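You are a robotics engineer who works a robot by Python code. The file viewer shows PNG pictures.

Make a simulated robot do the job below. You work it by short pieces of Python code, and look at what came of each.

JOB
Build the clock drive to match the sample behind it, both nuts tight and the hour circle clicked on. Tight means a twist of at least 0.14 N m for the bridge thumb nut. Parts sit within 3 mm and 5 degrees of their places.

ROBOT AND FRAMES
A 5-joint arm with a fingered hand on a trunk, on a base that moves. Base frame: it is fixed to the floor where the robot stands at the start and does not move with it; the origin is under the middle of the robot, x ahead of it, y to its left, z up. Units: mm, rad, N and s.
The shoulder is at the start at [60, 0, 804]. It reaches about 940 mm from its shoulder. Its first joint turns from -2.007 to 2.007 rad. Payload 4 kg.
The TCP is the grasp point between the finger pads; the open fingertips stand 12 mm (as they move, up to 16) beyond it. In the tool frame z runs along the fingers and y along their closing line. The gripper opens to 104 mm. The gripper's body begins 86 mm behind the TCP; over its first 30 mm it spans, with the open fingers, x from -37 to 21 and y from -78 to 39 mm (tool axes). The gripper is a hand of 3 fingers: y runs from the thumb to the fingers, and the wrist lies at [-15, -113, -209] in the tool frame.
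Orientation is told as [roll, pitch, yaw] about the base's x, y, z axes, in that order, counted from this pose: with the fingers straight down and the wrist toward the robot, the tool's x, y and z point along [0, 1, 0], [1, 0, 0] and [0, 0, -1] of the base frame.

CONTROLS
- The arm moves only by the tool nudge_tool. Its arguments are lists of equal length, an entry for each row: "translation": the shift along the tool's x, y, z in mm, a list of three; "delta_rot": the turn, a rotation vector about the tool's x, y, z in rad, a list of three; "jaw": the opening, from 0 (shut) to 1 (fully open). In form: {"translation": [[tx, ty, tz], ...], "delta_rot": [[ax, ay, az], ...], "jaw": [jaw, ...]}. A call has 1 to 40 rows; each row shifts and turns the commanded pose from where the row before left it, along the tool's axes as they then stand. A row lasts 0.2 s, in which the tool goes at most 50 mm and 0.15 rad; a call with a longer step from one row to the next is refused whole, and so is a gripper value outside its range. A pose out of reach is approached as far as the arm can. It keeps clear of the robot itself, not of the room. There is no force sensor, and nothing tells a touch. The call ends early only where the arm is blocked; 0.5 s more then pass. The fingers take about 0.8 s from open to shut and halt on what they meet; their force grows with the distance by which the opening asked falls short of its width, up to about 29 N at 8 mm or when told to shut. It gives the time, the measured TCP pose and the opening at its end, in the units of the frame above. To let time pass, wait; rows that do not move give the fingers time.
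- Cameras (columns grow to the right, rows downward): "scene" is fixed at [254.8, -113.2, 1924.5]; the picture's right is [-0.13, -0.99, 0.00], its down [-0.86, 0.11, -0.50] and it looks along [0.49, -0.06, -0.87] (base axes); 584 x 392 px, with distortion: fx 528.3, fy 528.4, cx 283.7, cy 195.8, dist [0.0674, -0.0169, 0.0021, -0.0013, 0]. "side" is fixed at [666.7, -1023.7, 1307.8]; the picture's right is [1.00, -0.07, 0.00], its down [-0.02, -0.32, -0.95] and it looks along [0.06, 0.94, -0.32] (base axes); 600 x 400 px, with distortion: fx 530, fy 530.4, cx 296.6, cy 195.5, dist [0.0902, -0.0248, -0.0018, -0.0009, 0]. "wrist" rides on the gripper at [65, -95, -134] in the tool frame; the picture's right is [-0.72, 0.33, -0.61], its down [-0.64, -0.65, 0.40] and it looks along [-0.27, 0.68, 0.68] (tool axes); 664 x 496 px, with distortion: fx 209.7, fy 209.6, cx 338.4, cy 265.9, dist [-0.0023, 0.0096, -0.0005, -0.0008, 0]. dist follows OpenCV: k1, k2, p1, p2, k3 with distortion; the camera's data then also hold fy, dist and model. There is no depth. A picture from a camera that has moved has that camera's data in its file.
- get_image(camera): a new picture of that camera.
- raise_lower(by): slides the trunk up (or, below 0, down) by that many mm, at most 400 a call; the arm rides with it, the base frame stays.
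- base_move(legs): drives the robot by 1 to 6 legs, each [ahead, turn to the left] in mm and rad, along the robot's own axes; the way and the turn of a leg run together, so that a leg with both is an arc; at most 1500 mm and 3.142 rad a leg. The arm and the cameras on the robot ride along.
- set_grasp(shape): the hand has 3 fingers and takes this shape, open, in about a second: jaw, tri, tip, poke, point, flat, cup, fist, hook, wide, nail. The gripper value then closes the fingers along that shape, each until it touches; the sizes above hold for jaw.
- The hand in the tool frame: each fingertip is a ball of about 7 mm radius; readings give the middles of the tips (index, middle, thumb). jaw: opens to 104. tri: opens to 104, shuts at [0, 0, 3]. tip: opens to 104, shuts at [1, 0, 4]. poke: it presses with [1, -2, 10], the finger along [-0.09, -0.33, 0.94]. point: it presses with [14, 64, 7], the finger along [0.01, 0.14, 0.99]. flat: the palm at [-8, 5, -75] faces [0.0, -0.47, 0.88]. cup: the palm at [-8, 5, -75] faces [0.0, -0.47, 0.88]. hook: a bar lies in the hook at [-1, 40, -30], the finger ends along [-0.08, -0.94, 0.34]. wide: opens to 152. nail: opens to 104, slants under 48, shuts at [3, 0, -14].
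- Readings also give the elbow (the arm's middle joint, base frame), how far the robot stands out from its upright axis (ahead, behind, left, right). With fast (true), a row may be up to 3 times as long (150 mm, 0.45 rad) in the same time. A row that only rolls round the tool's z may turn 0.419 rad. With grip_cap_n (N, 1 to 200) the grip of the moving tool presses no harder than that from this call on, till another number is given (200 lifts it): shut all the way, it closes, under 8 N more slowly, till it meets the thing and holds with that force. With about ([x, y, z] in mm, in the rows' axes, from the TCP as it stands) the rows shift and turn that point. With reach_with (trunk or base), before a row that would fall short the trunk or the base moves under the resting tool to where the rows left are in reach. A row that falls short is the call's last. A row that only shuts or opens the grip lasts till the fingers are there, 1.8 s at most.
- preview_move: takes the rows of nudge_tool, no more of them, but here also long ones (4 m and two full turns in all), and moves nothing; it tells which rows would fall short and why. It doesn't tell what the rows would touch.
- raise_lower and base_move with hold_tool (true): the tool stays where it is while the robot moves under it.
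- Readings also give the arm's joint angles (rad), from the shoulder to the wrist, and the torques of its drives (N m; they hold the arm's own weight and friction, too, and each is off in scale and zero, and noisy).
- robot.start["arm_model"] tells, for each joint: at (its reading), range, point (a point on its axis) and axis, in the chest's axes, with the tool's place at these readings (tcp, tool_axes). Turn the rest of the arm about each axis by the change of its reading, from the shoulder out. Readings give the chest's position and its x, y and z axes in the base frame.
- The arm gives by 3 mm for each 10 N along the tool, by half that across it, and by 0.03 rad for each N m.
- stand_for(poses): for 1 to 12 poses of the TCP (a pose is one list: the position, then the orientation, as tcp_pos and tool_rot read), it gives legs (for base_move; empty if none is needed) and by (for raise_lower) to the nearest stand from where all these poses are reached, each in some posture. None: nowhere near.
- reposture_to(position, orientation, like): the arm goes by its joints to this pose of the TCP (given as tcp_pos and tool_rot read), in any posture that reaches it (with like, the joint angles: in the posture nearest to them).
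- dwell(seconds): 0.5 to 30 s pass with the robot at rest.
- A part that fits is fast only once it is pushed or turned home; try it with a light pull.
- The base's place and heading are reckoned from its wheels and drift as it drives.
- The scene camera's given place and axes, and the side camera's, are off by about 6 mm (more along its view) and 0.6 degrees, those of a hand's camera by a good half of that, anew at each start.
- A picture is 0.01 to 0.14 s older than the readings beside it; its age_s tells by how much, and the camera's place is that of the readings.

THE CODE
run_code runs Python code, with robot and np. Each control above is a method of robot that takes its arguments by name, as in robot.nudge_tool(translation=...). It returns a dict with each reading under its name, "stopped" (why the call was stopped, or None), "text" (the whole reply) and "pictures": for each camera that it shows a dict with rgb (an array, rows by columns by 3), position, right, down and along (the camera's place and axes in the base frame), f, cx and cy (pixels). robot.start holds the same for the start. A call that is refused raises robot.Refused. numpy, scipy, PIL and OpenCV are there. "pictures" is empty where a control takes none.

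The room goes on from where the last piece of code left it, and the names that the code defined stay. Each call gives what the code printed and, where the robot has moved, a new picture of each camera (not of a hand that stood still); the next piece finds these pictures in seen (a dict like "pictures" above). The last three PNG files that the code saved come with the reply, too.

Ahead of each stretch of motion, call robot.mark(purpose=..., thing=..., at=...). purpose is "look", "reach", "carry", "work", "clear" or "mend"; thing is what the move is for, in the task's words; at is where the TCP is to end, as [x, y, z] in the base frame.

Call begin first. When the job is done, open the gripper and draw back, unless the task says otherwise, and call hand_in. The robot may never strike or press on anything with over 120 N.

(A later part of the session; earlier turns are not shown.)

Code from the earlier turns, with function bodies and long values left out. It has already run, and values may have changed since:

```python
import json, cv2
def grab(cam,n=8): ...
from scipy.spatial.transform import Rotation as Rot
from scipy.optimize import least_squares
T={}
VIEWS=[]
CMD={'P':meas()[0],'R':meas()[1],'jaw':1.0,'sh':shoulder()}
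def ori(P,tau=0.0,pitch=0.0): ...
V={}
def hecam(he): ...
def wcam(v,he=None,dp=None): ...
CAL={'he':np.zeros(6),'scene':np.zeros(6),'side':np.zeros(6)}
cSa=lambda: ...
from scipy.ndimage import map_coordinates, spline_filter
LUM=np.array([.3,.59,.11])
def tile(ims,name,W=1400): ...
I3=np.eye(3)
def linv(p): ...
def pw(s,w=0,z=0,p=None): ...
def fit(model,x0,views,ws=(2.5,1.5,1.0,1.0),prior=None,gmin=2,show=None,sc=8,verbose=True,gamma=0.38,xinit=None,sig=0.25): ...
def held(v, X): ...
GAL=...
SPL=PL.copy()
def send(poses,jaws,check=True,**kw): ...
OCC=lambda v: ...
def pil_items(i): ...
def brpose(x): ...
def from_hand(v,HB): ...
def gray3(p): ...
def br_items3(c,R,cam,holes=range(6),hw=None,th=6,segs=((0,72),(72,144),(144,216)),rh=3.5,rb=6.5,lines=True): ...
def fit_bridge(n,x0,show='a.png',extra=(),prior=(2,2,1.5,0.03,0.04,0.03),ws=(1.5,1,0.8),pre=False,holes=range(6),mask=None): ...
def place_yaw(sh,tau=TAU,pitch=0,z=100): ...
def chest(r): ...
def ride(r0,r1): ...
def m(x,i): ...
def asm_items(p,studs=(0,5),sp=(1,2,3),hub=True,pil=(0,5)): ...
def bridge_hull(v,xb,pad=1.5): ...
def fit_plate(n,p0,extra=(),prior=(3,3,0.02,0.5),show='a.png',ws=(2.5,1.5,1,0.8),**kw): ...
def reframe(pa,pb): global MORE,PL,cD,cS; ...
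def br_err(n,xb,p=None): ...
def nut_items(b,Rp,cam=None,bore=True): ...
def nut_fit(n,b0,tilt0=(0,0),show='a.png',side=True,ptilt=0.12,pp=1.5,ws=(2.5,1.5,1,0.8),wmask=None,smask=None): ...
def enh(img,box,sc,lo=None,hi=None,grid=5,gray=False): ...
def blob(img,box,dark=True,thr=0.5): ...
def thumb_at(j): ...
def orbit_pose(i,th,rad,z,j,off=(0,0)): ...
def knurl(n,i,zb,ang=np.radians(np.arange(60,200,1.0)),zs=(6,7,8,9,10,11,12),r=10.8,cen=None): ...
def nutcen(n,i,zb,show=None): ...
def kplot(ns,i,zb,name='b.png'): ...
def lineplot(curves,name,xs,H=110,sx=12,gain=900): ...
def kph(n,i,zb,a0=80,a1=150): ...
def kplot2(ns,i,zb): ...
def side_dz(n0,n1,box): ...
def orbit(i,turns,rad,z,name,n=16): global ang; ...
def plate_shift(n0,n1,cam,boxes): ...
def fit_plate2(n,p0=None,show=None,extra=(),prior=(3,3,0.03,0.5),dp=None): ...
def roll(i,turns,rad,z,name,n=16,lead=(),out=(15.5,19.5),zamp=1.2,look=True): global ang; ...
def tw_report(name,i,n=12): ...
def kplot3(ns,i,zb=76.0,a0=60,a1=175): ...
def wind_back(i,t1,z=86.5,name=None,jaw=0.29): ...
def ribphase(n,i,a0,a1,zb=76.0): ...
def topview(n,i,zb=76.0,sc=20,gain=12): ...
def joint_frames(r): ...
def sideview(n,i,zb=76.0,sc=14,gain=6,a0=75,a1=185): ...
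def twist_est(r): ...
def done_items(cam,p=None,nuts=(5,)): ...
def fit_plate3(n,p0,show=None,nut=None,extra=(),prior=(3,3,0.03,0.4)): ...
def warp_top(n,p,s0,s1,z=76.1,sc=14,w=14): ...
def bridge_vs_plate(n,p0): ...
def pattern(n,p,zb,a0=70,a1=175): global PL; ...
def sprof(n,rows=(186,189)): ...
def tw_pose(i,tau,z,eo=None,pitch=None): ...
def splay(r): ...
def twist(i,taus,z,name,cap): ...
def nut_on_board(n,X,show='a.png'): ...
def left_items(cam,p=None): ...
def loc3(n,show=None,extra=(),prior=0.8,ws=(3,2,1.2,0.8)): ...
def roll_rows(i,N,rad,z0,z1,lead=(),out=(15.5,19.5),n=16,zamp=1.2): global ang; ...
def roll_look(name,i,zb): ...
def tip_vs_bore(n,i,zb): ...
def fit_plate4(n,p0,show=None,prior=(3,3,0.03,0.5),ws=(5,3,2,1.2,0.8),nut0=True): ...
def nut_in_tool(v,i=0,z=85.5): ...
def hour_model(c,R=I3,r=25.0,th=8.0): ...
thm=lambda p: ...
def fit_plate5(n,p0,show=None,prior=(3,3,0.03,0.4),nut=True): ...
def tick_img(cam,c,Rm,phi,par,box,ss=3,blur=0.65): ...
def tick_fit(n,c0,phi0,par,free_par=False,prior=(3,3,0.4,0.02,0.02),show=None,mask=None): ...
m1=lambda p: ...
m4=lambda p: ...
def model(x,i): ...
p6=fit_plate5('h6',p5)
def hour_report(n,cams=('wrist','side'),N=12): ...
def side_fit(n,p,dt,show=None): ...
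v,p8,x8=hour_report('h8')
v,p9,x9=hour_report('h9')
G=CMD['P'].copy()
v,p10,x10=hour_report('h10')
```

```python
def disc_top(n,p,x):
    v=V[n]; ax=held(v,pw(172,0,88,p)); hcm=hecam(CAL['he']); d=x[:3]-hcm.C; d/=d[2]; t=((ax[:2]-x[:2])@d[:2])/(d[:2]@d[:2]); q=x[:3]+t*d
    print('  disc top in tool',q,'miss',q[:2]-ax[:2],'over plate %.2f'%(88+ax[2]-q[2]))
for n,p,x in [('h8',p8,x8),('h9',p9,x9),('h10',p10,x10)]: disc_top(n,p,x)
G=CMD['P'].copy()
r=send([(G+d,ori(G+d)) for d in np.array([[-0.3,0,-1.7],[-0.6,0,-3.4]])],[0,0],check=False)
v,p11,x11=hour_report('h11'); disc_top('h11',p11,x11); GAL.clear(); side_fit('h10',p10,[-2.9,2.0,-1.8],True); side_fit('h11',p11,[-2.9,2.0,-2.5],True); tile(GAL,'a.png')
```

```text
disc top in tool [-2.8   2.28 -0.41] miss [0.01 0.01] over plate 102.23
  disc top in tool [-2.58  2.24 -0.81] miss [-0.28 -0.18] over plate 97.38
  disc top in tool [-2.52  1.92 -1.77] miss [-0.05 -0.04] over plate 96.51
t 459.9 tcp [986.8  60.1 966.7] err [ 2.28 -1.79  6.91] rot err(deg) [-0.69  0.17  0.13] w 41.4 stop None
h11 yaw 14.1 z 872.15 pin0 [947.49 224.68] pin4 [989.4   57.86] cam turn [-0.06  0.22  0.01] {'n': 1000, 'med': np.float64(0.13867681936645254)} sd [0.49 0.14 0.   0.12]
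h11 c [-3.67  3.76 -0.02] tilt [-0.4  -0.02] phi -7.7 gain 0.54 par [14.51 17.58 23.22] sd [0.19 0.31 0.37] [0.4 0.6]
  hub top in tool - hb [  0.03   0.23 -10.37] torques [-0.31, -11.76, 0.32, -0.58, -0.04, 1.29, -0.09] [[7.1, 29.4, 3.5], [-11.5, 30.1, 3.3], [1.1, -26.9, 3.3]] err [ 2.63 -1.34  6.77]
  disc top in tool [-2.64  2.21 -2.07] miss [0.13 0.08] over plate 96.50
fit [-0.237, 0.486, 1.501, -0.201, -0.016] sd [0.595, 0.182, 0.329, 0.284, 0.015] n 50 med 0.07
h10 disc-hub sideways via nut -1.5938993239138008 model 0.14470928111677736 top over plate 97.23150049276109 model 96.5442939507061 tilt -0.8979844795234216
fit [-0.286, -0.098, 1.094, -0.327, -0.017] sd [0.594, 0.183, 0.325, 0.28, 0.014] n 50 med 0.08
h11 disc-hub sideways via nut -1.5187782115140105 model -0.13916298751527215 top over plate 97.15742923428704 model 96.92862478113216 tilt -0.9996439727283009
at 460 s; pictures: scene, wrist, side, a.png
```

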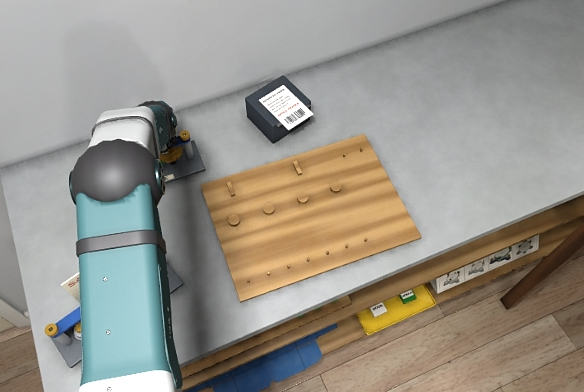

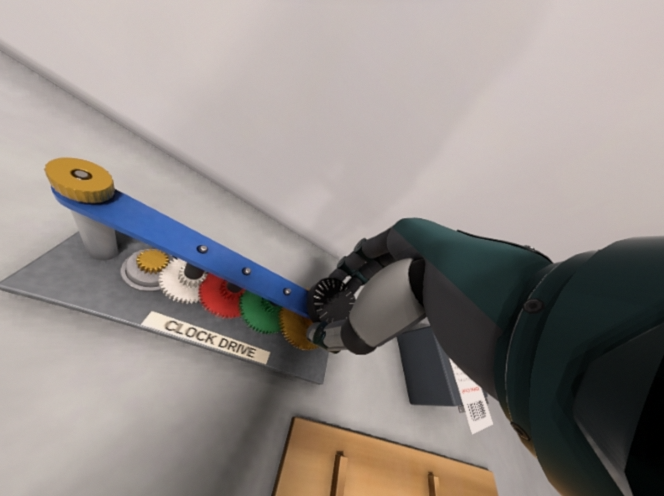

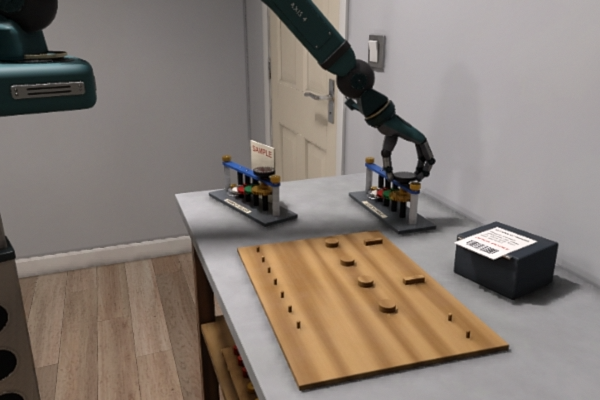

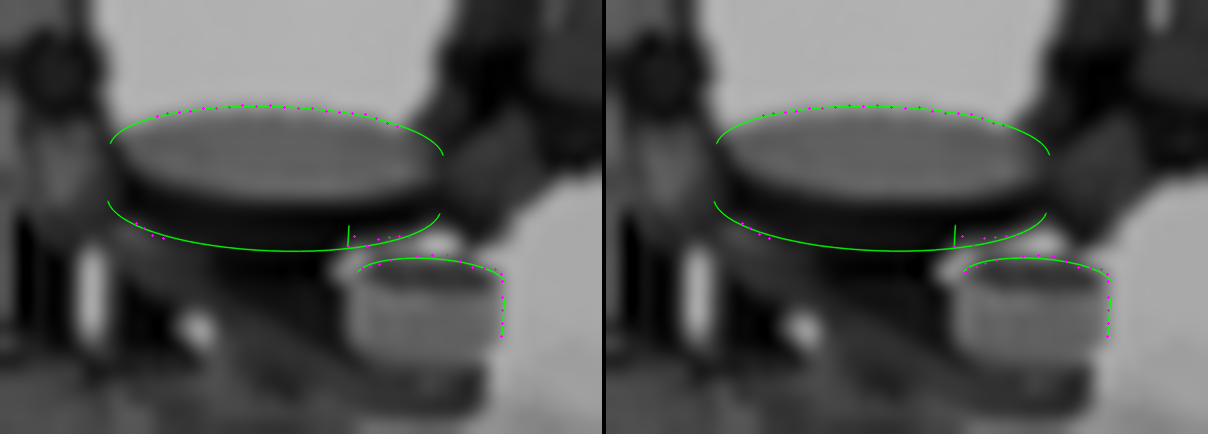

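```python
G=CMD['P'].copy(); print(G)
robot.mark(purpose='work',thing='hour circle',at=[987,61,970])
r=send([(G+d,ori(G+d)) for d in np.array([[0.9,-0.1,4.5],[1.7,-0.2,8.5],[2.1,-0.2,11.0]])],[0,0,0],check=False)
v,p12,x12=hour_report('h12'); disc_top('h12',p12,x12); side_fit('h12',p12,[-2.9,2.0,-0.5])
```

```text
[984.52  61.89 959.79]
t 460.9 tcp [986.7  61.4 968.5] err [ 0.08 -0.29 -2.29] rot err(deg) [-0.11  0.11  0.23] w 40.9 stop None
h12 yaw 14.09 z 872.5 pin0 [947.18 224.89] pin4 [989.04  58.06] cam turn [-0.03  0.25  0.  ] {'n': 971, 'med': np.float64(0.1354698402797227)} sd [0.49 0.15 0.   0.12]
h12 c [-3.3   2.91  0.3 ] tilt [-0.93 -0.16] phi -8.1 gain 0.56 par [14.51 17.58 23.22] sd [0.18 0.31 0.37] [0.39 0.56]
  hub top in tool - hb [-0.24  0.31 -8.73] torques [-0.61, -24.02, 0.31, -7.61, -0.02, -0.68, 0.09] [[7.1, 29.4, 3.5], [-11.0, 29.7, 4.0], [0.7, -27.1, 3.3]] err [ 0.15 -0.65 -2.22]
  disc top in tool [-2.9   2.31 -0.5 ] miss [0.15 0.1 ] over plate 96.57
fit [0.157, -0.098, 1.512, -0.578, -0.022] sd [0.565, 0.181, 0.329, 0.289, 0.014] n 50 med 0.07
h12 disc-hub sideways via nut -1.5743749399212152 model -0.21937807008281676 top over plate 97.04975155038674 model 96.57018887397089 tilt -1.2752723106027788
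at 461 s; pictures: scene, wrist, side
```

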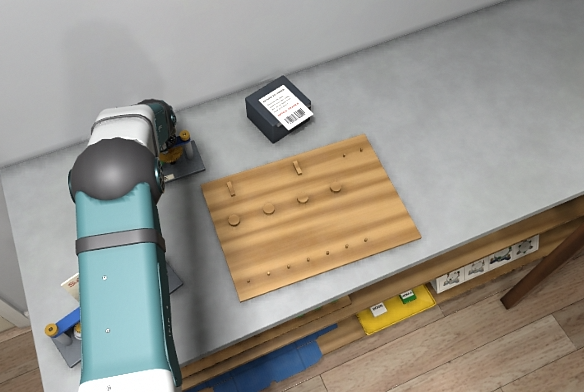

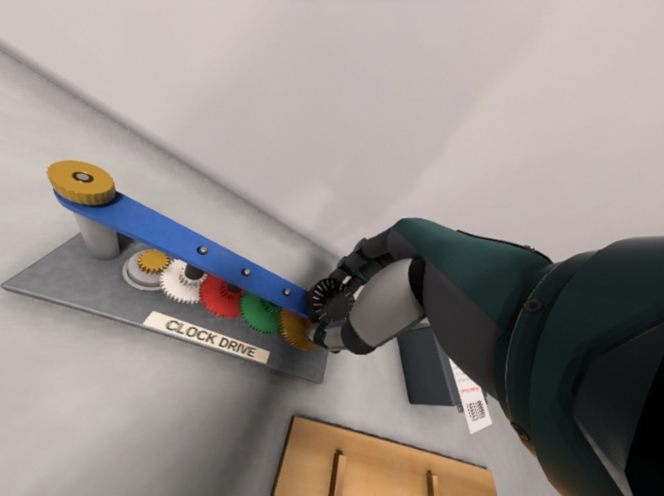

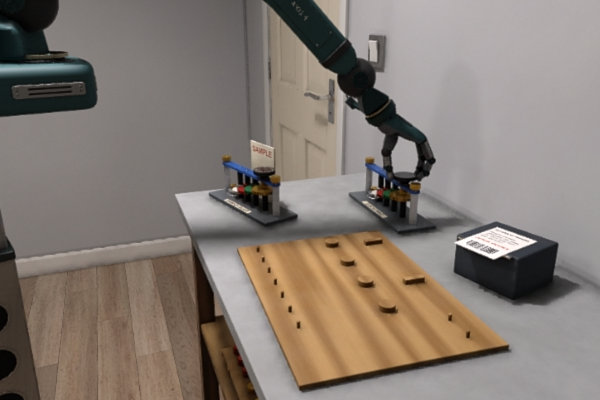

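```python
G=CMD['P'].copy()
r=send([(G+d,ori(G+d)) for d in np.array([[0.4,0,2.0]])],[0],check=False)
v,p13,x13=hour_report('h13'); disc_top('h13',p13,x13); side_fit('h13',p13,[-2.9,2.0,-0.3])
print(plate_shift('h12','h13','side',[(392,168,418,178),(410,182,422,192),(385,190,420,225)]))
```

```text
t 461.4 tcp [988.2  60.5 970.6] err [ 1.18 -1.19 -2.19] rot err(deg) [-0.06  0.11  0.23] w 40.9 stop None
h13 yaw 14.07 z 872.6 pin0 [947.74 224.4 ] pin4 [989.57  57.56] cam turn [-0.02  0.29  0.01] {'n': 959, 'med': np.float64(0.1280054982197255)} sd [0.49 0.15 0.   0.12]
h13 c [-3.27  2.55  0.52] tilt [-0.69  0.57] phi -8.1 gain 0.59 par [14.51 17.58 23.22] sd [0.18 0.3  0.36] [0.36 0.52]
  hub top in tool - hb [-0.22 -0.41 -7.62] torques [-0.2, -26.04, 0.27, -9.75, -0.05, -1.65, 0.14] [[7.1, 29.4, 3.5], [-11.0, 29.7, 4.0], [-0.2, -27.8, 3.2]] err [ 1.02 -1.15 -3.  ]
  disc top in tool [-2.7   1.7  -0.62] miss [0.32 0.21] over plate 97.80
fit [-0.592, -0.086, 0.835, -0.368, -0.014] sd [0.589, 0.178, 0.331, 0.28, 0.014] n 49 med 0.06
h13 disc-hub sideways via nut -0.9346119600415709 model 0.4924280919121369 top over plate 97.75651332921284 model 97.47482479711687 tilt -0.7832329155196562
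[[0.18, -0.44], [0.02, 0.02], [0.0, -0.05]]
at 461 s; pictures: scene, wrist, side
```

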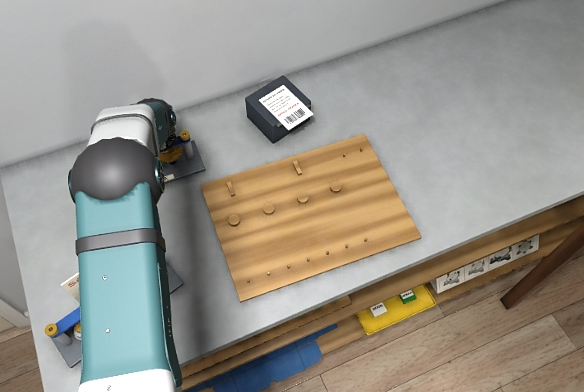

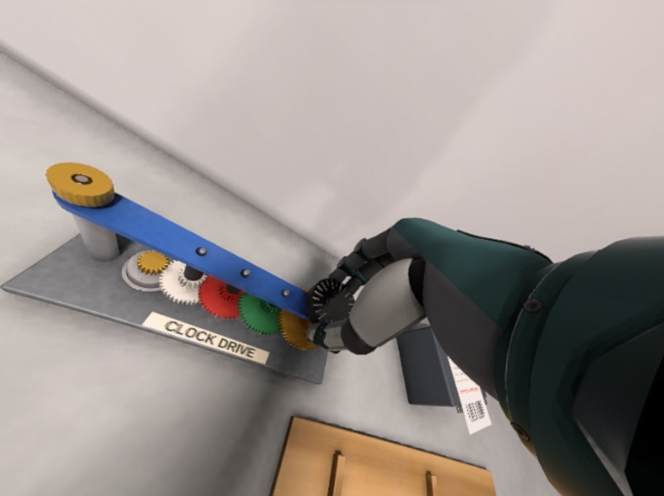

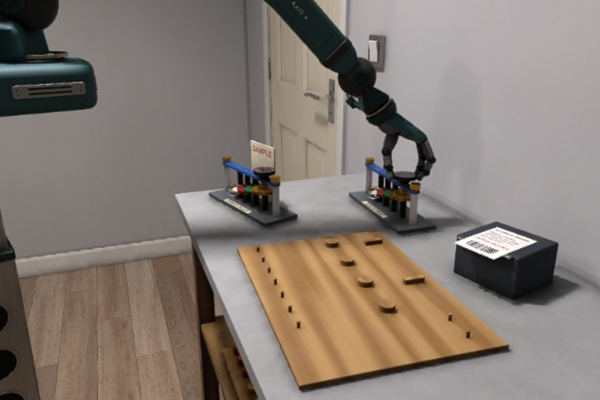

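```python
V['h13']['side']=grab('side',30); V['h13']['wrist']=grab('wrist',20)
A=linv(V['h12']['side']); B=linv(V['h13']['side']); C=linv(V['h11']['side'])
box=(380,160,428,228)
def dimg(A,B,box,sc=12,k=6):
    x0,y0,x1,y1=box; a=A[y0:y1,x0:x1]; b=B[y0:y1,x0:x1]; g=np.median(b/np.maximum(a,1)); d=np.clip(128+(b-a*g)*k,0,255).astype(np.uint8); return cv2.resize(d,None,fx=sc,fy=sc,interpolation=cv2.INTER_NEAREST)
tile([enh(V['h13']['side']['avg'],box,12,grid=0),dimg(A,B,box),dimg(C,A,box)],'a.png',W=1800)
tile([enh(V[n]['wrist']['avg'],(235,285,330,365),7,grid=0) for n in ('h12','h13')],'b.png',W=1400)
```

```text
at 461 s; pictures: a.png, b.png
```

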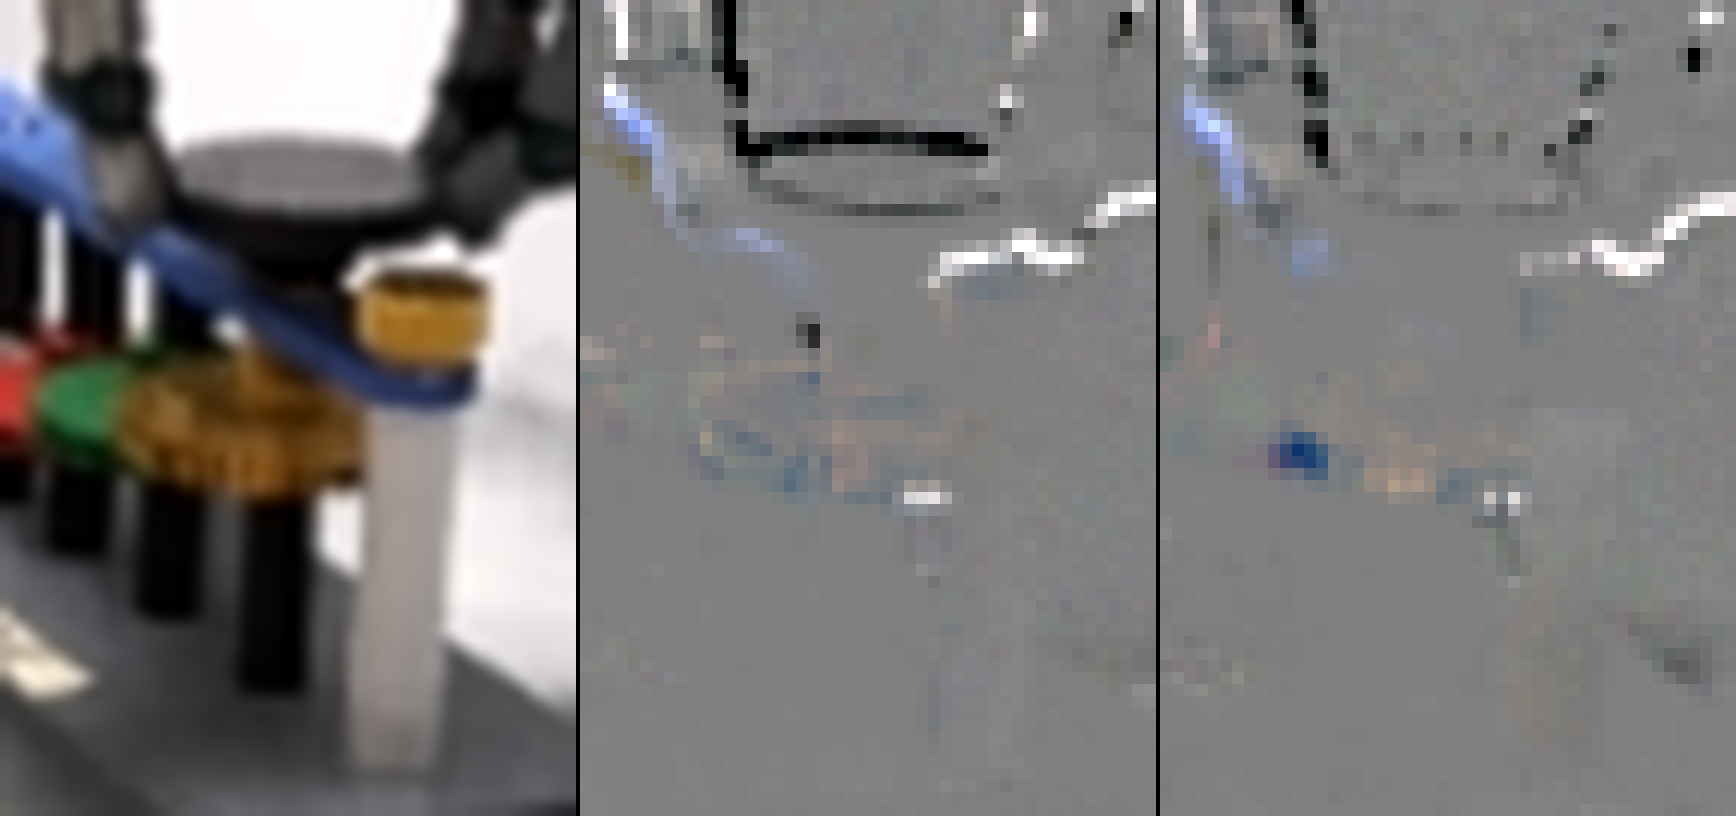

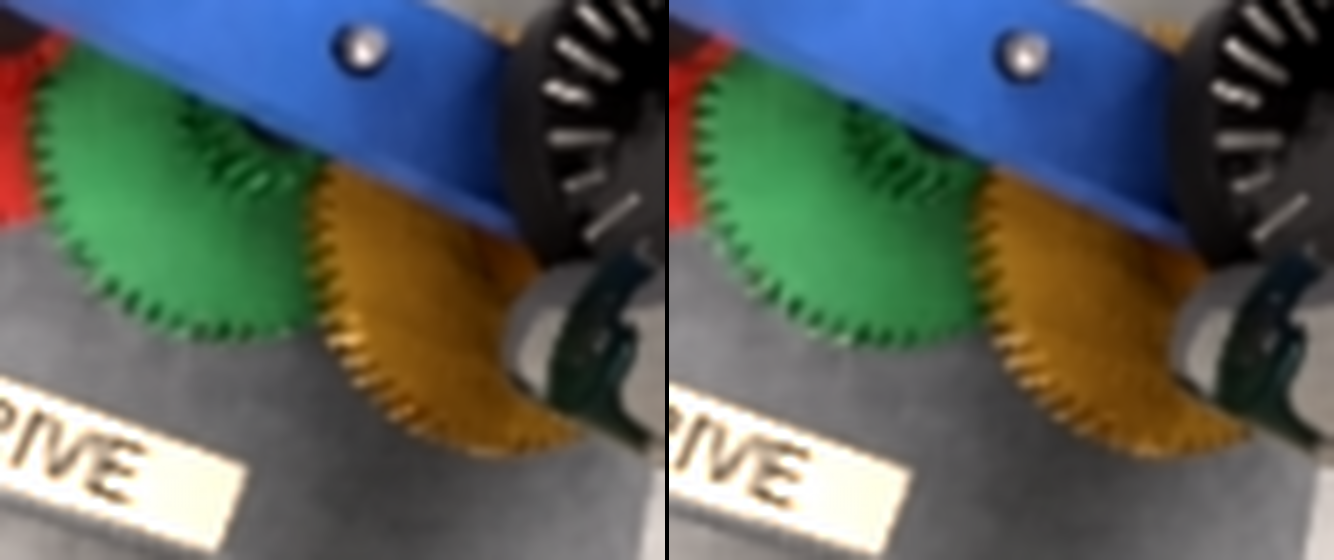

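```python
print('gold',plate_shift('h12','h13','wrist',[(284,334,304,352),(277,312,286,335)]))
print('green',plate_shift('h12','h13','wrist',[(248,322,274,336),(238,294,250,320)]))
print('label',plate_shift('h12','h13','wrist',[(225,340,272,364)]))
print('disc',plate_shift('h12','h13','wrist',[(311,282,328,312)]))
# wheel height relative to the plate, by warping the picture onto the wheel's plane
def wheel_xyz(n,p,s,r,z,a0,a1):
    v=V[n]; cam=wcam(v); g=gray3(v['wrist'])[...,0]; a=np.radians(np.arange(a0,a1,0.5)); rr=np.arange(r-4,r+4,0.25); A,Rr=np.meshgrid(a,rr)
    def im(dz):
        X=pw(s,0,z+dz,p)+np.stack([Rr*np.cos(A),Rr*np.sin(A),0*A],-1).reshape(-1,3); q=cam.proj(X); return map_coordinates(g,[q[:,1],q[:,0]],order=3).reshape(A.shape).mean(1)
    return im
for nm,s,r,z,a0,a1 in [('gold',172,31,57,150,200),('green',133,28,49,160,215)]:
    ref=wheel_xyz('h12',p12,s,r,z,a0,a1)(0); out=[]
    for n,p in [('h6',p6),('h8',p8),('h9',p9),('h10',p10),('h11',p11),('h13',p13)]:
        f=wheel_xyz(n,p,s,r,z,a0,a1); sol=least_squares(lambda x:f(x[0])*x[1]+x[2]-ref,[0,1,0]); out.append((n,round(sol.x[0],2)))
    print(nm,out,ref.round(0)[::2])
```

```text
gold [[-0.49, 0.07], [-0.34, 0.08]]
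green [[-0.79, 0.73], [-1.07, 0.65]]
label [[-0.71, 0.61]]
disc [[-0.22, 0.23]]
gold [('h6', np.float64(4.84)), ('h8', np.float64(2.54)), ('h9', np.float64(0.14)), ('h10', np.float64(0.62)), ('h11', np.float64(-0.12)), ('h13', np.float64(2.57))] [10. 10. 11. 11. 11. 12. 12. 12. 13. 13. 14. 14. 14. 14. 12. 11.]
green [('h6', np.float64(0.53)), ('h8', np.float64(0.18)), ('h9', np.float64(-0.55)), ('h10', np.float64(0.29)), ('h11', np.float64(-0.13)), ('h13', np.float64(0.65))] [23. 23. 23. 23. 23. 23. 23. 22. 21. 19. 16. 15. 14. 15. 16. 17.]
at 461 s; pictures: none, as the robot has not moved
```

```python
G=CMD['P'].copy()
r=send([(G+d,ori(G+d)) for d in np.array([[-0.6,0,1.3]])],[0],check=False)
v,p14,x14=hour_report('h14',N=20); disc_top('h14',p14,x14); side_fit('h14',p14,[-2.9,2.0,-0.3])
print(plate_shift('h13','h14','side',[(392,168,418,178),(410,182,422,192),(385,190,420,225)]))
print('gold',plate_shift('h13','h14','wrist',[(284,334,304,352),(277,312,286,335)]),'green',plate_shift('h13','h14','wrist',[(248,322,274,336),(238,294,250,320)]),'disc',plate_shift('h13','h14','wrist',[(311,282,328,312)]))
```

```text
t 462.6 tcp [987.6  61.2 972.3] err [ 1.18 -0.49 -1.79] rot err(deg) [-0.23  0.11  0.23] w 40.9 stop None
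h14 yaw 14.1 z 872.37 pin0 [947.55 224.45] pin4 [989.44  57.62] cam turn [-0.09  0.29  0.01] {'n': 921, 'med': np.float64(0.12572010357135927)} sd [0.49 0.16 0.   0.12]
h14 c [-3.33  2.98  0.3 ] tilt [-1.21 -0.91] phi -8.3 gain 0.56 par [14.51 17.58 23.22] sd [0.18 0.31 0.37] [0.39 0.58]
  hub top in tool - hb [-0.67  0.5  -4.51] torques [-0.44, -22.05, 0.3, -5.98, -0.02, -0.43, 0.05] [[7.1, 29.4, 3.5], [-11.0, 29.7, 4.0], [-0.2, -27.8, 3.2]] err [ 0.55 -0.65 -1.43]
  disc top in tool [-3.11  2.64 -0.16] miss [0.36 0.24] over plate 100.45
fit [0.764, 0.231, 0.67, 0.503, -0.004] sd [0.593, 0.189, 0.326, 0.256, 0.014] n 49 med 0.1
h14 disc-hub sideways via nut -0.44327851580257815 model -0.5372163261832955 top over plate 100.32049325621534 model 100.59264116405802 tilt -0.22130114705894885
[[-0.18, -1.47], [0.01, 0.03], [0.01, 0.04]]
gold [[-0.87, 0.2], [-1.09, 0.48]] green [[-0.37, 0.22], [-0.37, 0.38]] disc [[0.07, -0.12]]
at 463 s; pictures: scene, wrist, side
```

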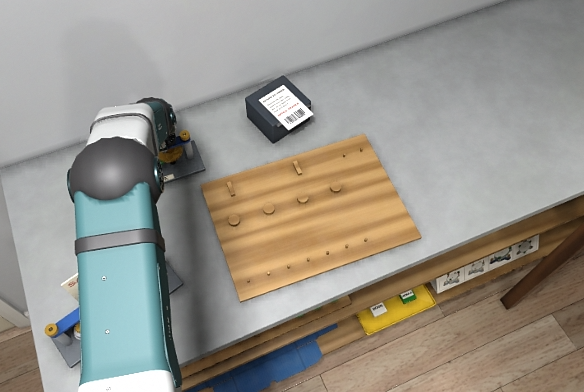

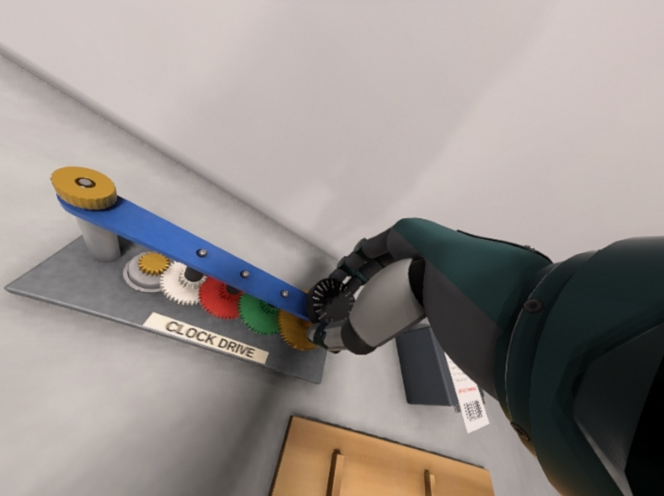

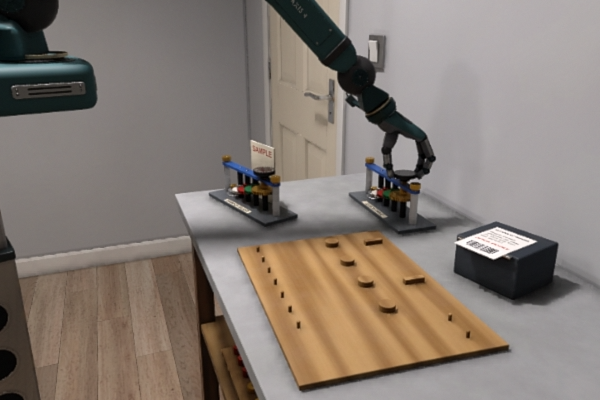

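```python
import types
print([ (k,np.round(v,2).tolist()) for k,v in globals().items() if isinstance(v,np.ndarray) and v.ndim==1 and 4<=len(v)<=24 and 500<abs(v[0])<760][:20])
print({k:np.round(v,1).tolist() for k,v in T.items()})
print([n for n in V][:60])
```

```text
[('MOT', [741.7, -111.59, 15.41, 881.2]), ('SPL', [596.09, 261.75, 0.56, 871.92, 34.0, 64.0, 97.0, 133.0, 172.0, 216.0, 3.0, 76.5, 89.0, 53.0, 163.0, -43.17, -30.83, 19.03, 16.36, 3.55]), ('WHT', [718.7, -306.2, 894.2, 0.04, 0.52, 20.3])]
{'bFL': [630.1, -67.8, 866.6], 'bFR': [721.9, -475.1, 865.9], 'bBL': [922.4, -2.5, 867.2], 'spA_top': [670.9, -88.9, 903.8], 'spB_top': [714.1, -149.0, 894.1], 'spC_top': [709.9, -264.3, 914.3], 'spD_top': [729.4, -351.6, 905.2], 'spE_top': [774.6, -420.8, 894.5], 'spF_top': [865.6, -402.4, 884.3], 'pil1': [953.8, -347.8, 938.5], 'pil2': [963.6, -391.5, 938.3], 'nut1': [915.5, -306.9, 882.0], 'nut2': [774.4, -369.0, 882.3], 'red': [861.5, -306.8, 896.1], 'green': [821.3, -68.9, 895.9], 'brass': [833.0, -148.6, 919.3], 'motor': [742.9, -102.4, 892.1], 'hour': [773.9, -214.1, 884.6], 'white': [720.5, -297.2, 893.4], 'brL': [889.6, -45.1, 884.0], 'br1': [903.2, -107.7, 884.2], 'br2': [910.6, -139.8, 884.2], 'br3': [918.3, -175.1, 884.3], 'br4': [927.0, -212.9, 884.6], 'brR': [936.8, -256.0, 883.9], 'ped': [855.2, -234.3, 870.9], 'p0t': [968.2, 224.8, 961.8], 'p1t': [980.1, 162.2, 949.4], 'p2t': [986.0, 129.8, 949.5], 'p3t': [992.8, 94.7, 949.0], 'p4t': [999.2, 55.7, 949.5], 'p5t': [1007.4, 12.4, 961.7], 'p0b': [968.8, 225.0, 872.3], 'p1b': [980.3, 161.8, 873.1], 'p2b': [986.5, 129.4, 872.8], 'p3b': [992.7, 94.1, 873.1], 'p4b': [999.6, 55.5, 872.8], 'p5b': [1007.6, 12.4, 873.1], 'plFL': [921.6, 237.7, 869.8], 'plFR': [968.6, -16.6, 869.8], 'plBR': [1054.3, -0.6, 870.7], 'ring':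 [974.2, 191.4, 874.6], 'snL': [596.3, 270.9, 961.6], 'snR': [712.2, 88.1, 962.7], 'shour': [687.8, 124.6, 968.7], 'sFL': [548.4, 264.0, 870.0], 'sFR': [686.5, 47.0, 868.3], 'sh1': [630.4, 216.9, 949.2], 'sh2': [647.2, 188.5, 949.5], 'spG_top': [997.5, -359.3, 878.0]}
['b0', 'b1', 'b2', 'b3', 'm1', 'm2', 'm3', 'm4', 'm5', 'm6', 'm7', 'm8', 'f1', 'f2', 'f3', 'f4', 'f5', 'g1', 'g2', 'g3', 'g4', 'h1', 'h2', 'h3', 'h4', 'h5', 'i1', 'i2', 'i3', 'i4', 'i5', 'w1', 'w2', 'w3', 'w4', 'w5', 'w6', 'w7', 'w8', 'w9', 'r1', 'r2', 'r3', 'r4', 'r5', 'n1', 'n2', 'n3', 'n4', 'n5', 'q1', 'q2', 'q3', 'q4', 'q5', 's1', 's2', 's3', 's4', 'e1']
at 463 s; pictures: none, as the robot has not moved
```

```python
S=V['h0']; sd_img=grab('side',40); V['smp']={'side':sd_img}
print(pw(172,0,96.5,SPL),pw(216,0,90,SPL))
cs=cSa()
tile([enh(sd_img['avg'],(244,158,290,196),22,grid=0),enh(V['h11']['side']['avg'],(384,162,430,200),22,grid=0)],'a.png',W=2100)
# wrist views that see the sample's hour circle
Xs=pw(172,0,92,SPL); cand=[]
for v in VIEWS:
    if 'wrist' in v:
        try:
            c=wcam(v); q=c.proj(Xs); z=(Xs-c.C)@c.R[2]
            if z>20 and 10<q[0]<654 and 10<q[1]<486: cand.append((v['name'],q.round().tolist(),round(float(np.linalg.norm(Xs-c.C))),round(float(c.C[2]))))
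        except Exception as e: pass
print(cand)
```

```text
[687.62 116.12 968.42] [711.03  78.87 961.92]
[('m1', [50.0, 91.0], 262, 1130), ('s1', [231.0, 75.0], 259, 1076), ('s2', [243.0, 21.0], 246, 1039)]
at 463 s; pictures: none, as the robot has not moved
```

```python
tile([enh(sd_img['avg'],(244,158,290,196),15,grid=0),enh(V['h11']['side']['avg'],(384,162,430,200),15,grid=0)],'a.png',W=1400)
ims=[]
for n in ('m1','s1','s2'):
    q=wcam(V[n]).proj(Xs); x0=max(0,int(q[0])-55); y0=max(0,int(q[1])-50); ims.append(enh(V[n]['wrist']['avg'],(x0,y0,x0+120,y0+110),5,grid=0))
tile(ims,'b.png',W=1300)
```

```text
at 463 s; pictures: a.png, b.png
```

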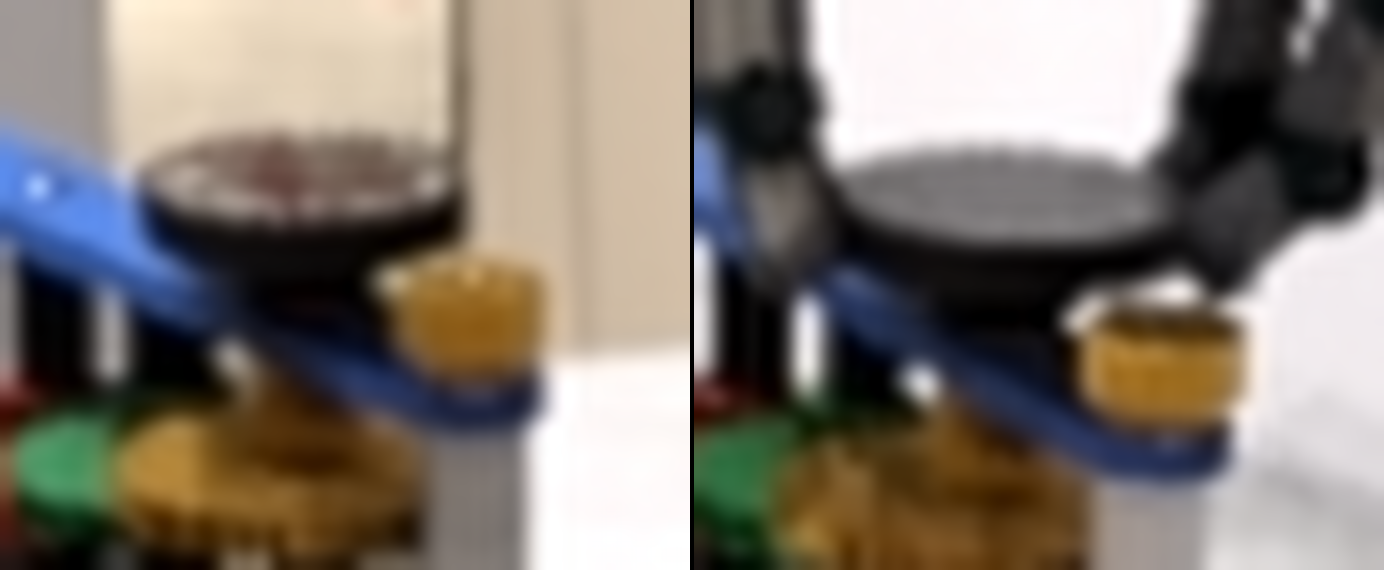

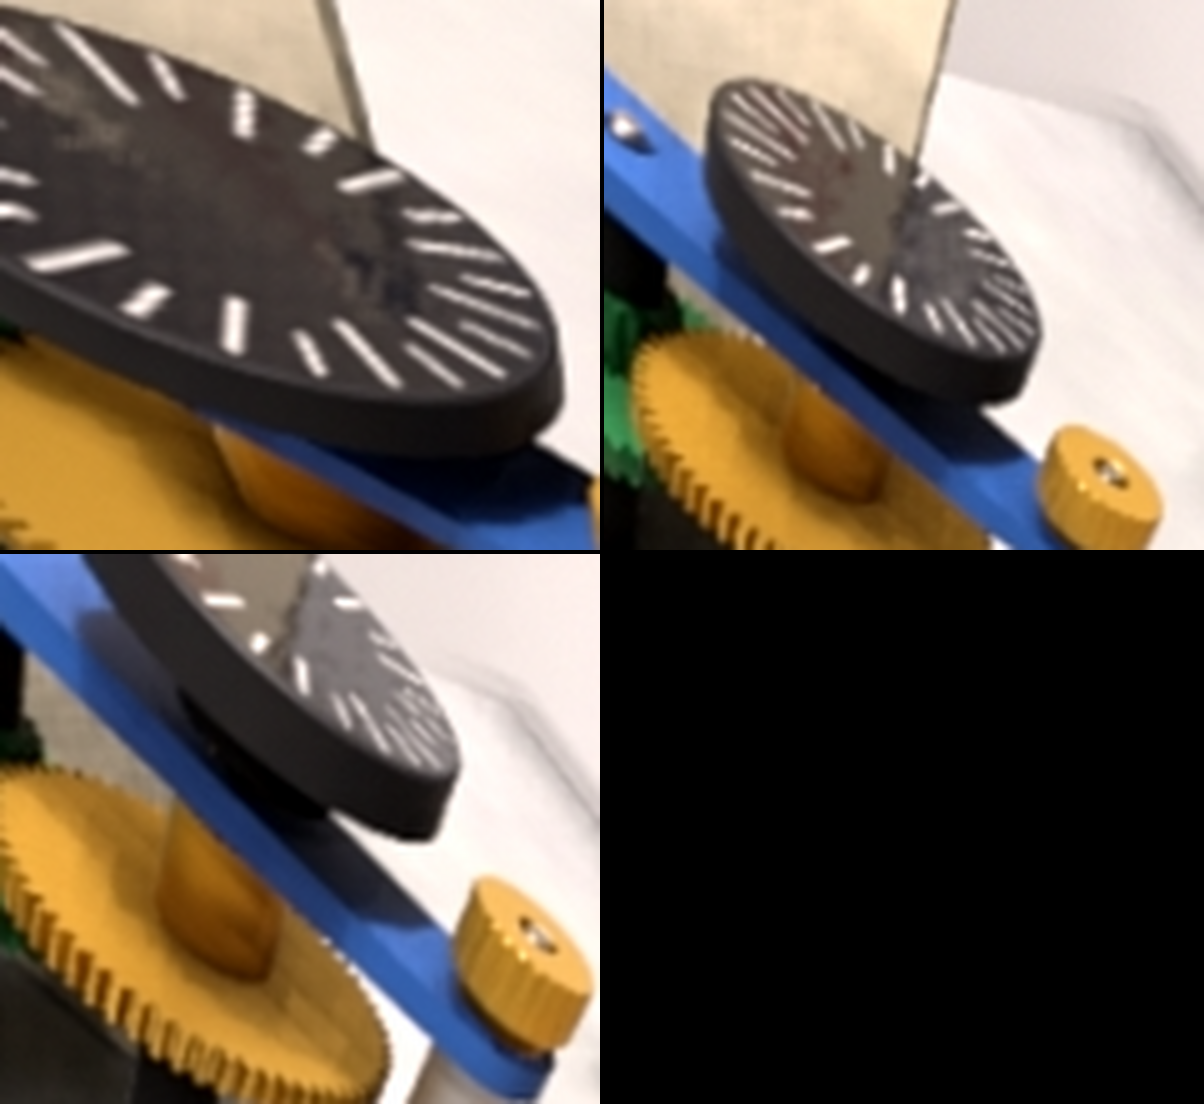

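```python
GAL.clear()
for n in ('s1','s2','m1'):
    v=V[n]; cam=wcam(v); mk=lambda x:np.r_[x[:4],SPL[4:]]
    def model(x,i):
        p=mk(x); c=pw(108,0.0,76.3,p); R=Rot.from_euler('z',p[2]).as_matrix(); D=pw(172,0,x[4],p)
        it=[(D,I3,x[6],-x[5],0,'topfar+botnear+sides',None),(D,I3,x[6],-x[5],0,'topnear',LUM),(pw(216,0,76,p),I3,10.8,4,14,'top',None),(pw(216,0,76,p),I3,3.3,4,14,'top',LUM)]
        it+=[m for m in br_items3(c,R,cam,holes=(1,2,3),th=6.1,rh=3.55,segs=((60,100),(100,145),(190,202))) if m[5]!='botnear+top']
        return it
    try:
        x0=np.r_[SPL[:4],96.5,8,25]
        x,sd=fit(model,x0,[(cam,gray3(v['wrist']),None)],ws=(6,4,2.5,1.5,1.0),prior=[5,5,0.02,3,3,1,0.2],gmin=1.2,show=True,sc=4)
    except Exception as e: print(n,e)
tile(GAL,'a.png',W=1500)
```

```text
fit [595.984, 261.92, 0.566, 871.888, 96.402, 8.83, 24.994] sd [0.167, 0.211, 0.001, 0.152, 0.068, 0.164, 0.053] n 533 med 0.09
fit [595.31, 261.422, 0.562, 873.773, 96.25, 8.622, 25.051] sd [0.387, 0.377, 0.003, 0.268, 0.113, 0.125, 0.085] n 254 med 0.12
fit [594.285, 259.635, 0.571, 873.266, 96.249, 8.302, 25.052] sd [0.646, 0.412, 0.005, 0.587, 0.212, 0.211, 0.096] n 222 med 0.12
at 463 s; pictures: a.png
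```

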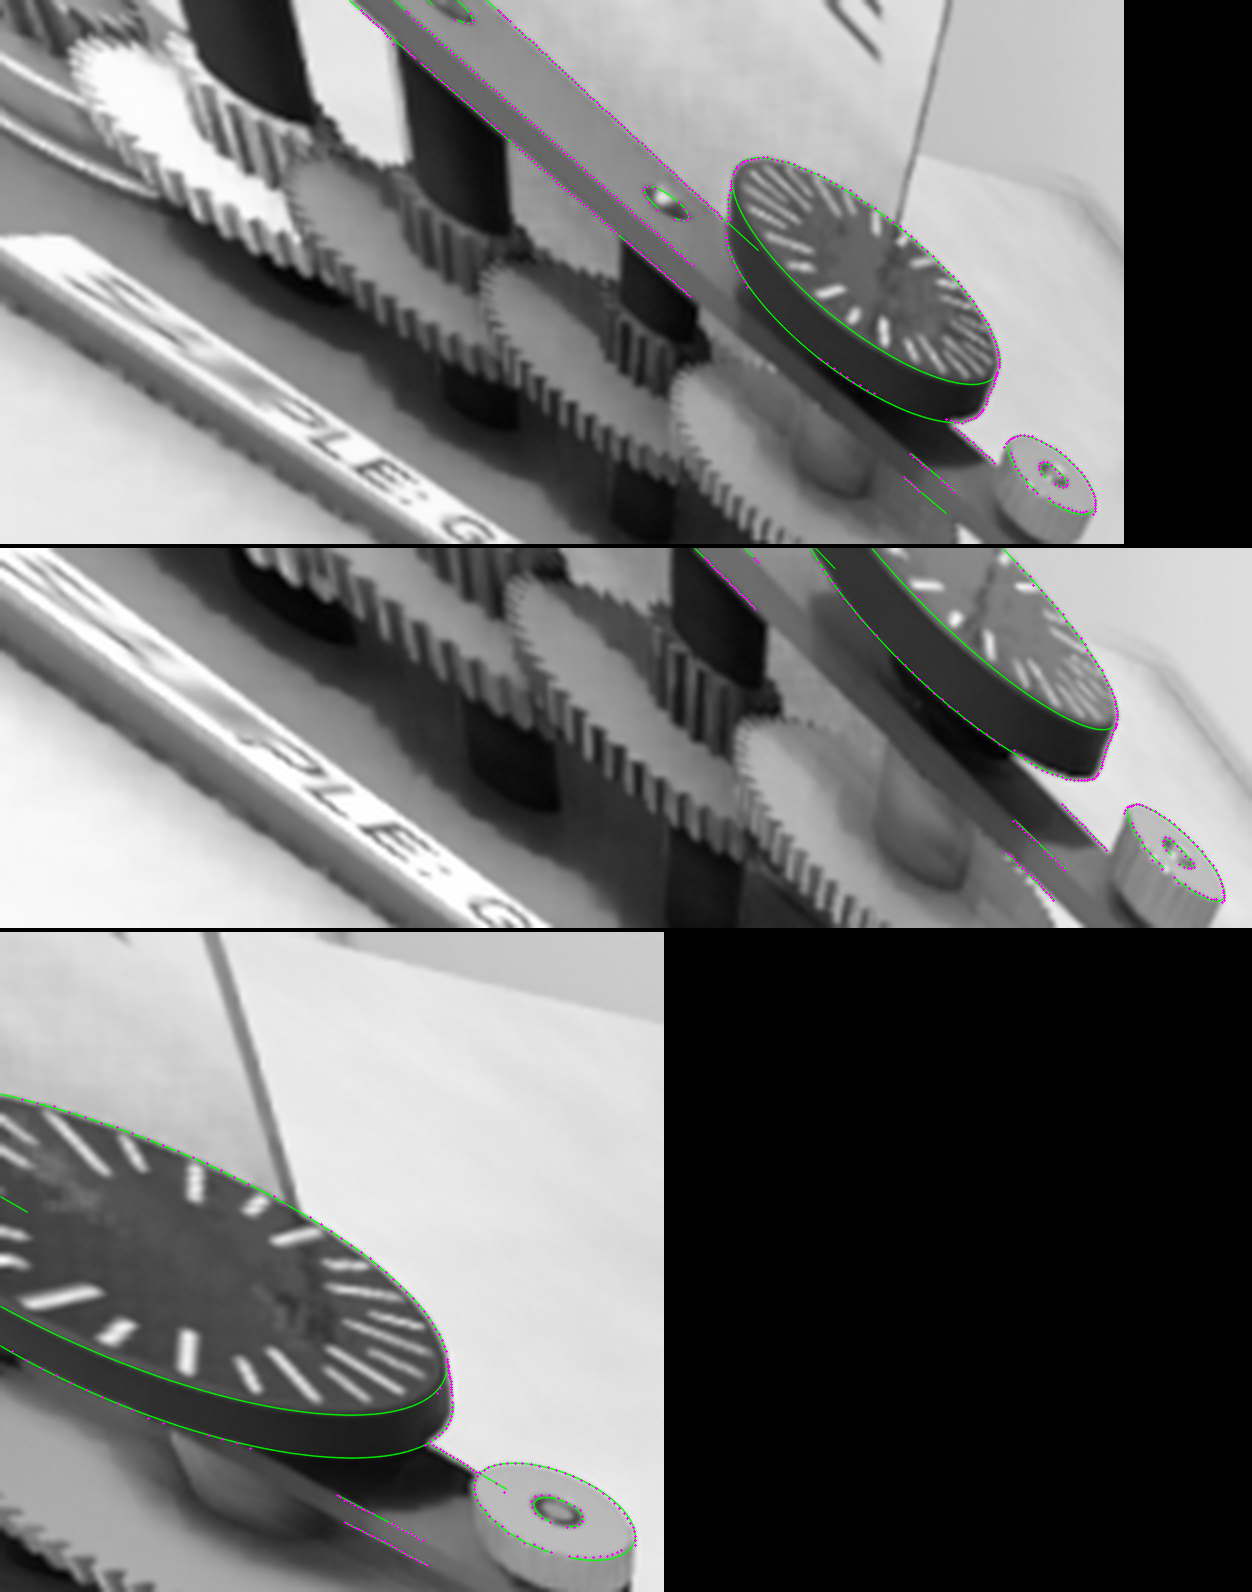

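```python
robot.mark(purpose='mend',thing='hour circle',at=[987,61,968])
G=CMD['P'].copy(); print(G)
r=send([(G+d,ori(G+d)) for d in np.array([[0,-0.2,3.5],[0,-0.3,8.0],[0,-0.3,9.5],[0,-0.3,7.0],[0,-0.3,4.6]])],[0]*5,check=False)
v,p15,x15=hour_report('h15',N=16); side_fit('h15',p15,[-2.9,2.2,-0.3])
```

```text
[986.42  61.69 974.09]
t 464.5 tcp [989.3  59.7 979.1] err [ 2.88 -1.69  0.41] rot err(deg) [-0.23  0.11  0.2 ] w 40.9 stop None
h15 yaw 14.08 z 872.34 pin0 [947.75 224.84] pin4 [989.6   58.01] cam turn [-0.03  0.31  0.01] {'n': 925, 'med': np.float64(0.12994433116170115)} sd [0.49 0.16 0.   0.13]
h15 c [-3.32  2.8   0.35] tilt [-0.86 -0.22] phi -8.1 gain 0.57 par [14.51 17.58 23.22] sd [0.18 0.31 0.37] [0.38 0.55]
  hub top in tool - hb [ 0.43 -0.37  1.6 ] torques [0.05, -21.84, 0.45, -7.17, -0.06, -0.68, 0.02] [[7.1, 29.4, 3.5], [-11.0, 29.7, 4.0], [-0.2, -27.8, 3.2]] err [ 1.6  -1.08  0.06]
fit [0.889, 0.267, 0.652, 0.352, 0.004] sd [0.561, 0.179, 0.323, 0.252, 0.014] n 51 med 0.08
h15 disc-hub sideways via nut 1.0581022503930044 model 0.8203099153651351 top over plate 106.61449694546953 model 106.70019437061478 tilt 0.20894715282740617
at 465 s; pictures: scene, wrist, side
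```

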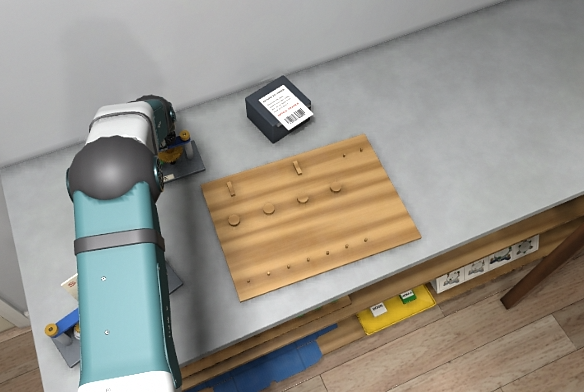

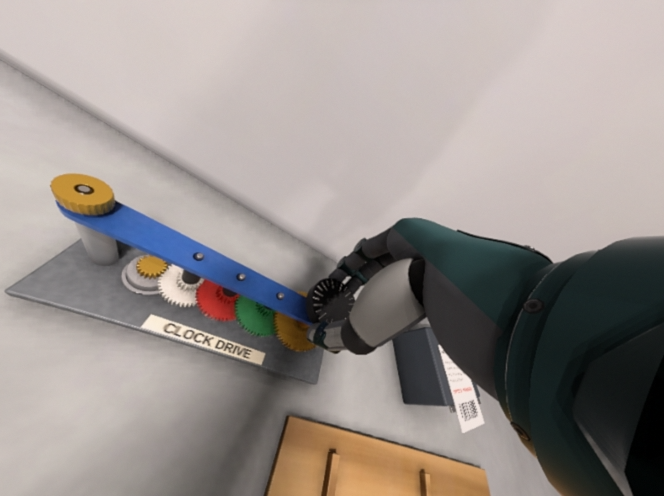

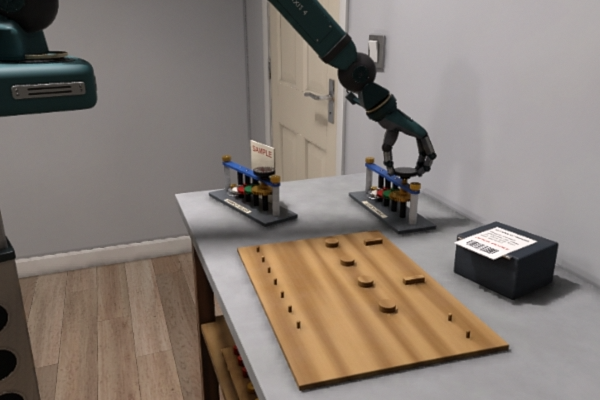

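```python
robot.mark(purpose='work',thing='hour circle',at=[987,61,966])
def forces(r,base=(-0.05,-22.0,-6.75,-0.68)):
    q=r['joint torques']; d=np.array([q[1]-base[1],q[3]-base[2],q[5]-base[3]]); A=np.array([[0.713,0.35],[0.385,0.417],[0.113,0.209]]); w=np.array([1/0.6,1/0.4,1/0.13])
    f=np.linalg.lstsq(A*w[:,None],d*w,rcond=None)[0]; return 'on hand: up %.1f outward %.1f left %.1f'%(f[0],f[1],(q[0]-base[0])/0.713)
G=CMD['P'].copy()
r=send([(G+d,ori(G+d)) for d in np.array([[-0.7,0.15,-1.5],[-0.7,0.15,-3.2],[-0.7,0.15,-5.0]])],[0]*3,check=False)
v,p16,x16=hour_report('h16',N=16); disc_top('h16',p16,x16); print(forces(r))
for n in ['h6','h7','h8','h9','h10','h11','h12','h13','h14','h15']: print(n,forces(V[n]['r']))
```

```text
t 465.3 tcp [985.6  60.7 976.8] err [-0.12 -0.84  3.11] rot err(deg) [-0.4   0.11  0.1 ] w 40.9 stop None
h16 yaw 14.12 z 872.52 pin0 [946.63 224.8 ] pin4 [988.6  58. ] cam turn [-0.02  0.27 -0.  ] {'n': 950, 'med': np.float64(0.1260194684566694)} sd [0.49 0.15 0.   0.13]
h16 c [-3.64  3.03  0.15] tilt [-0.65 -0.07] phi -8.1 gain 0.57 par [14.51 17.58 23.22] sd [0.18 0.31 0.37] [0.38 0.57]
  hub top in tool - hb [ 0.26  0.29 -0.6 ] torques [-0.24, -17.87, 0.31, -4.37, -0.04, -0.22, 0.0] [[7.1, 29.4, 3.5], [-11.3, 28.8, 2.2], [-0.2, -27.8, 3.2]] err [ 0.6  -1.08  3.02]
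  disc top in tool [-2.92  1.94 -1.31] miss [-0.37 -0.25] over plate 105.51
on hand: up 6.7 outward -1.2 left -0.3
h6 on hand: up -0.4 outward -0.3 left -0.0
h7 on hand: up 7.4 outward -1.0 left 0.0
h8 on hand: up 0.2 outward 0.9 left -0.1
h9 on hand: up 3.3 outward 2.6 left 1.6
h10 on hand: up 8.9 outward 1.4 left -0.3
h11 on hand: up 13.3 outward 2.3 left -0.4
h12 on hand: up -4.0 outward 2.0 left -0.8
h13 on hand: up -4.8 outward -2.2 left -0.2
h14 on hand: up -0.7 outward 1.8 left -0.5
h15 on hand: up 0.0 outward -0.3 left 0.1
at 465 s; pictures: scene, wrist, side
```

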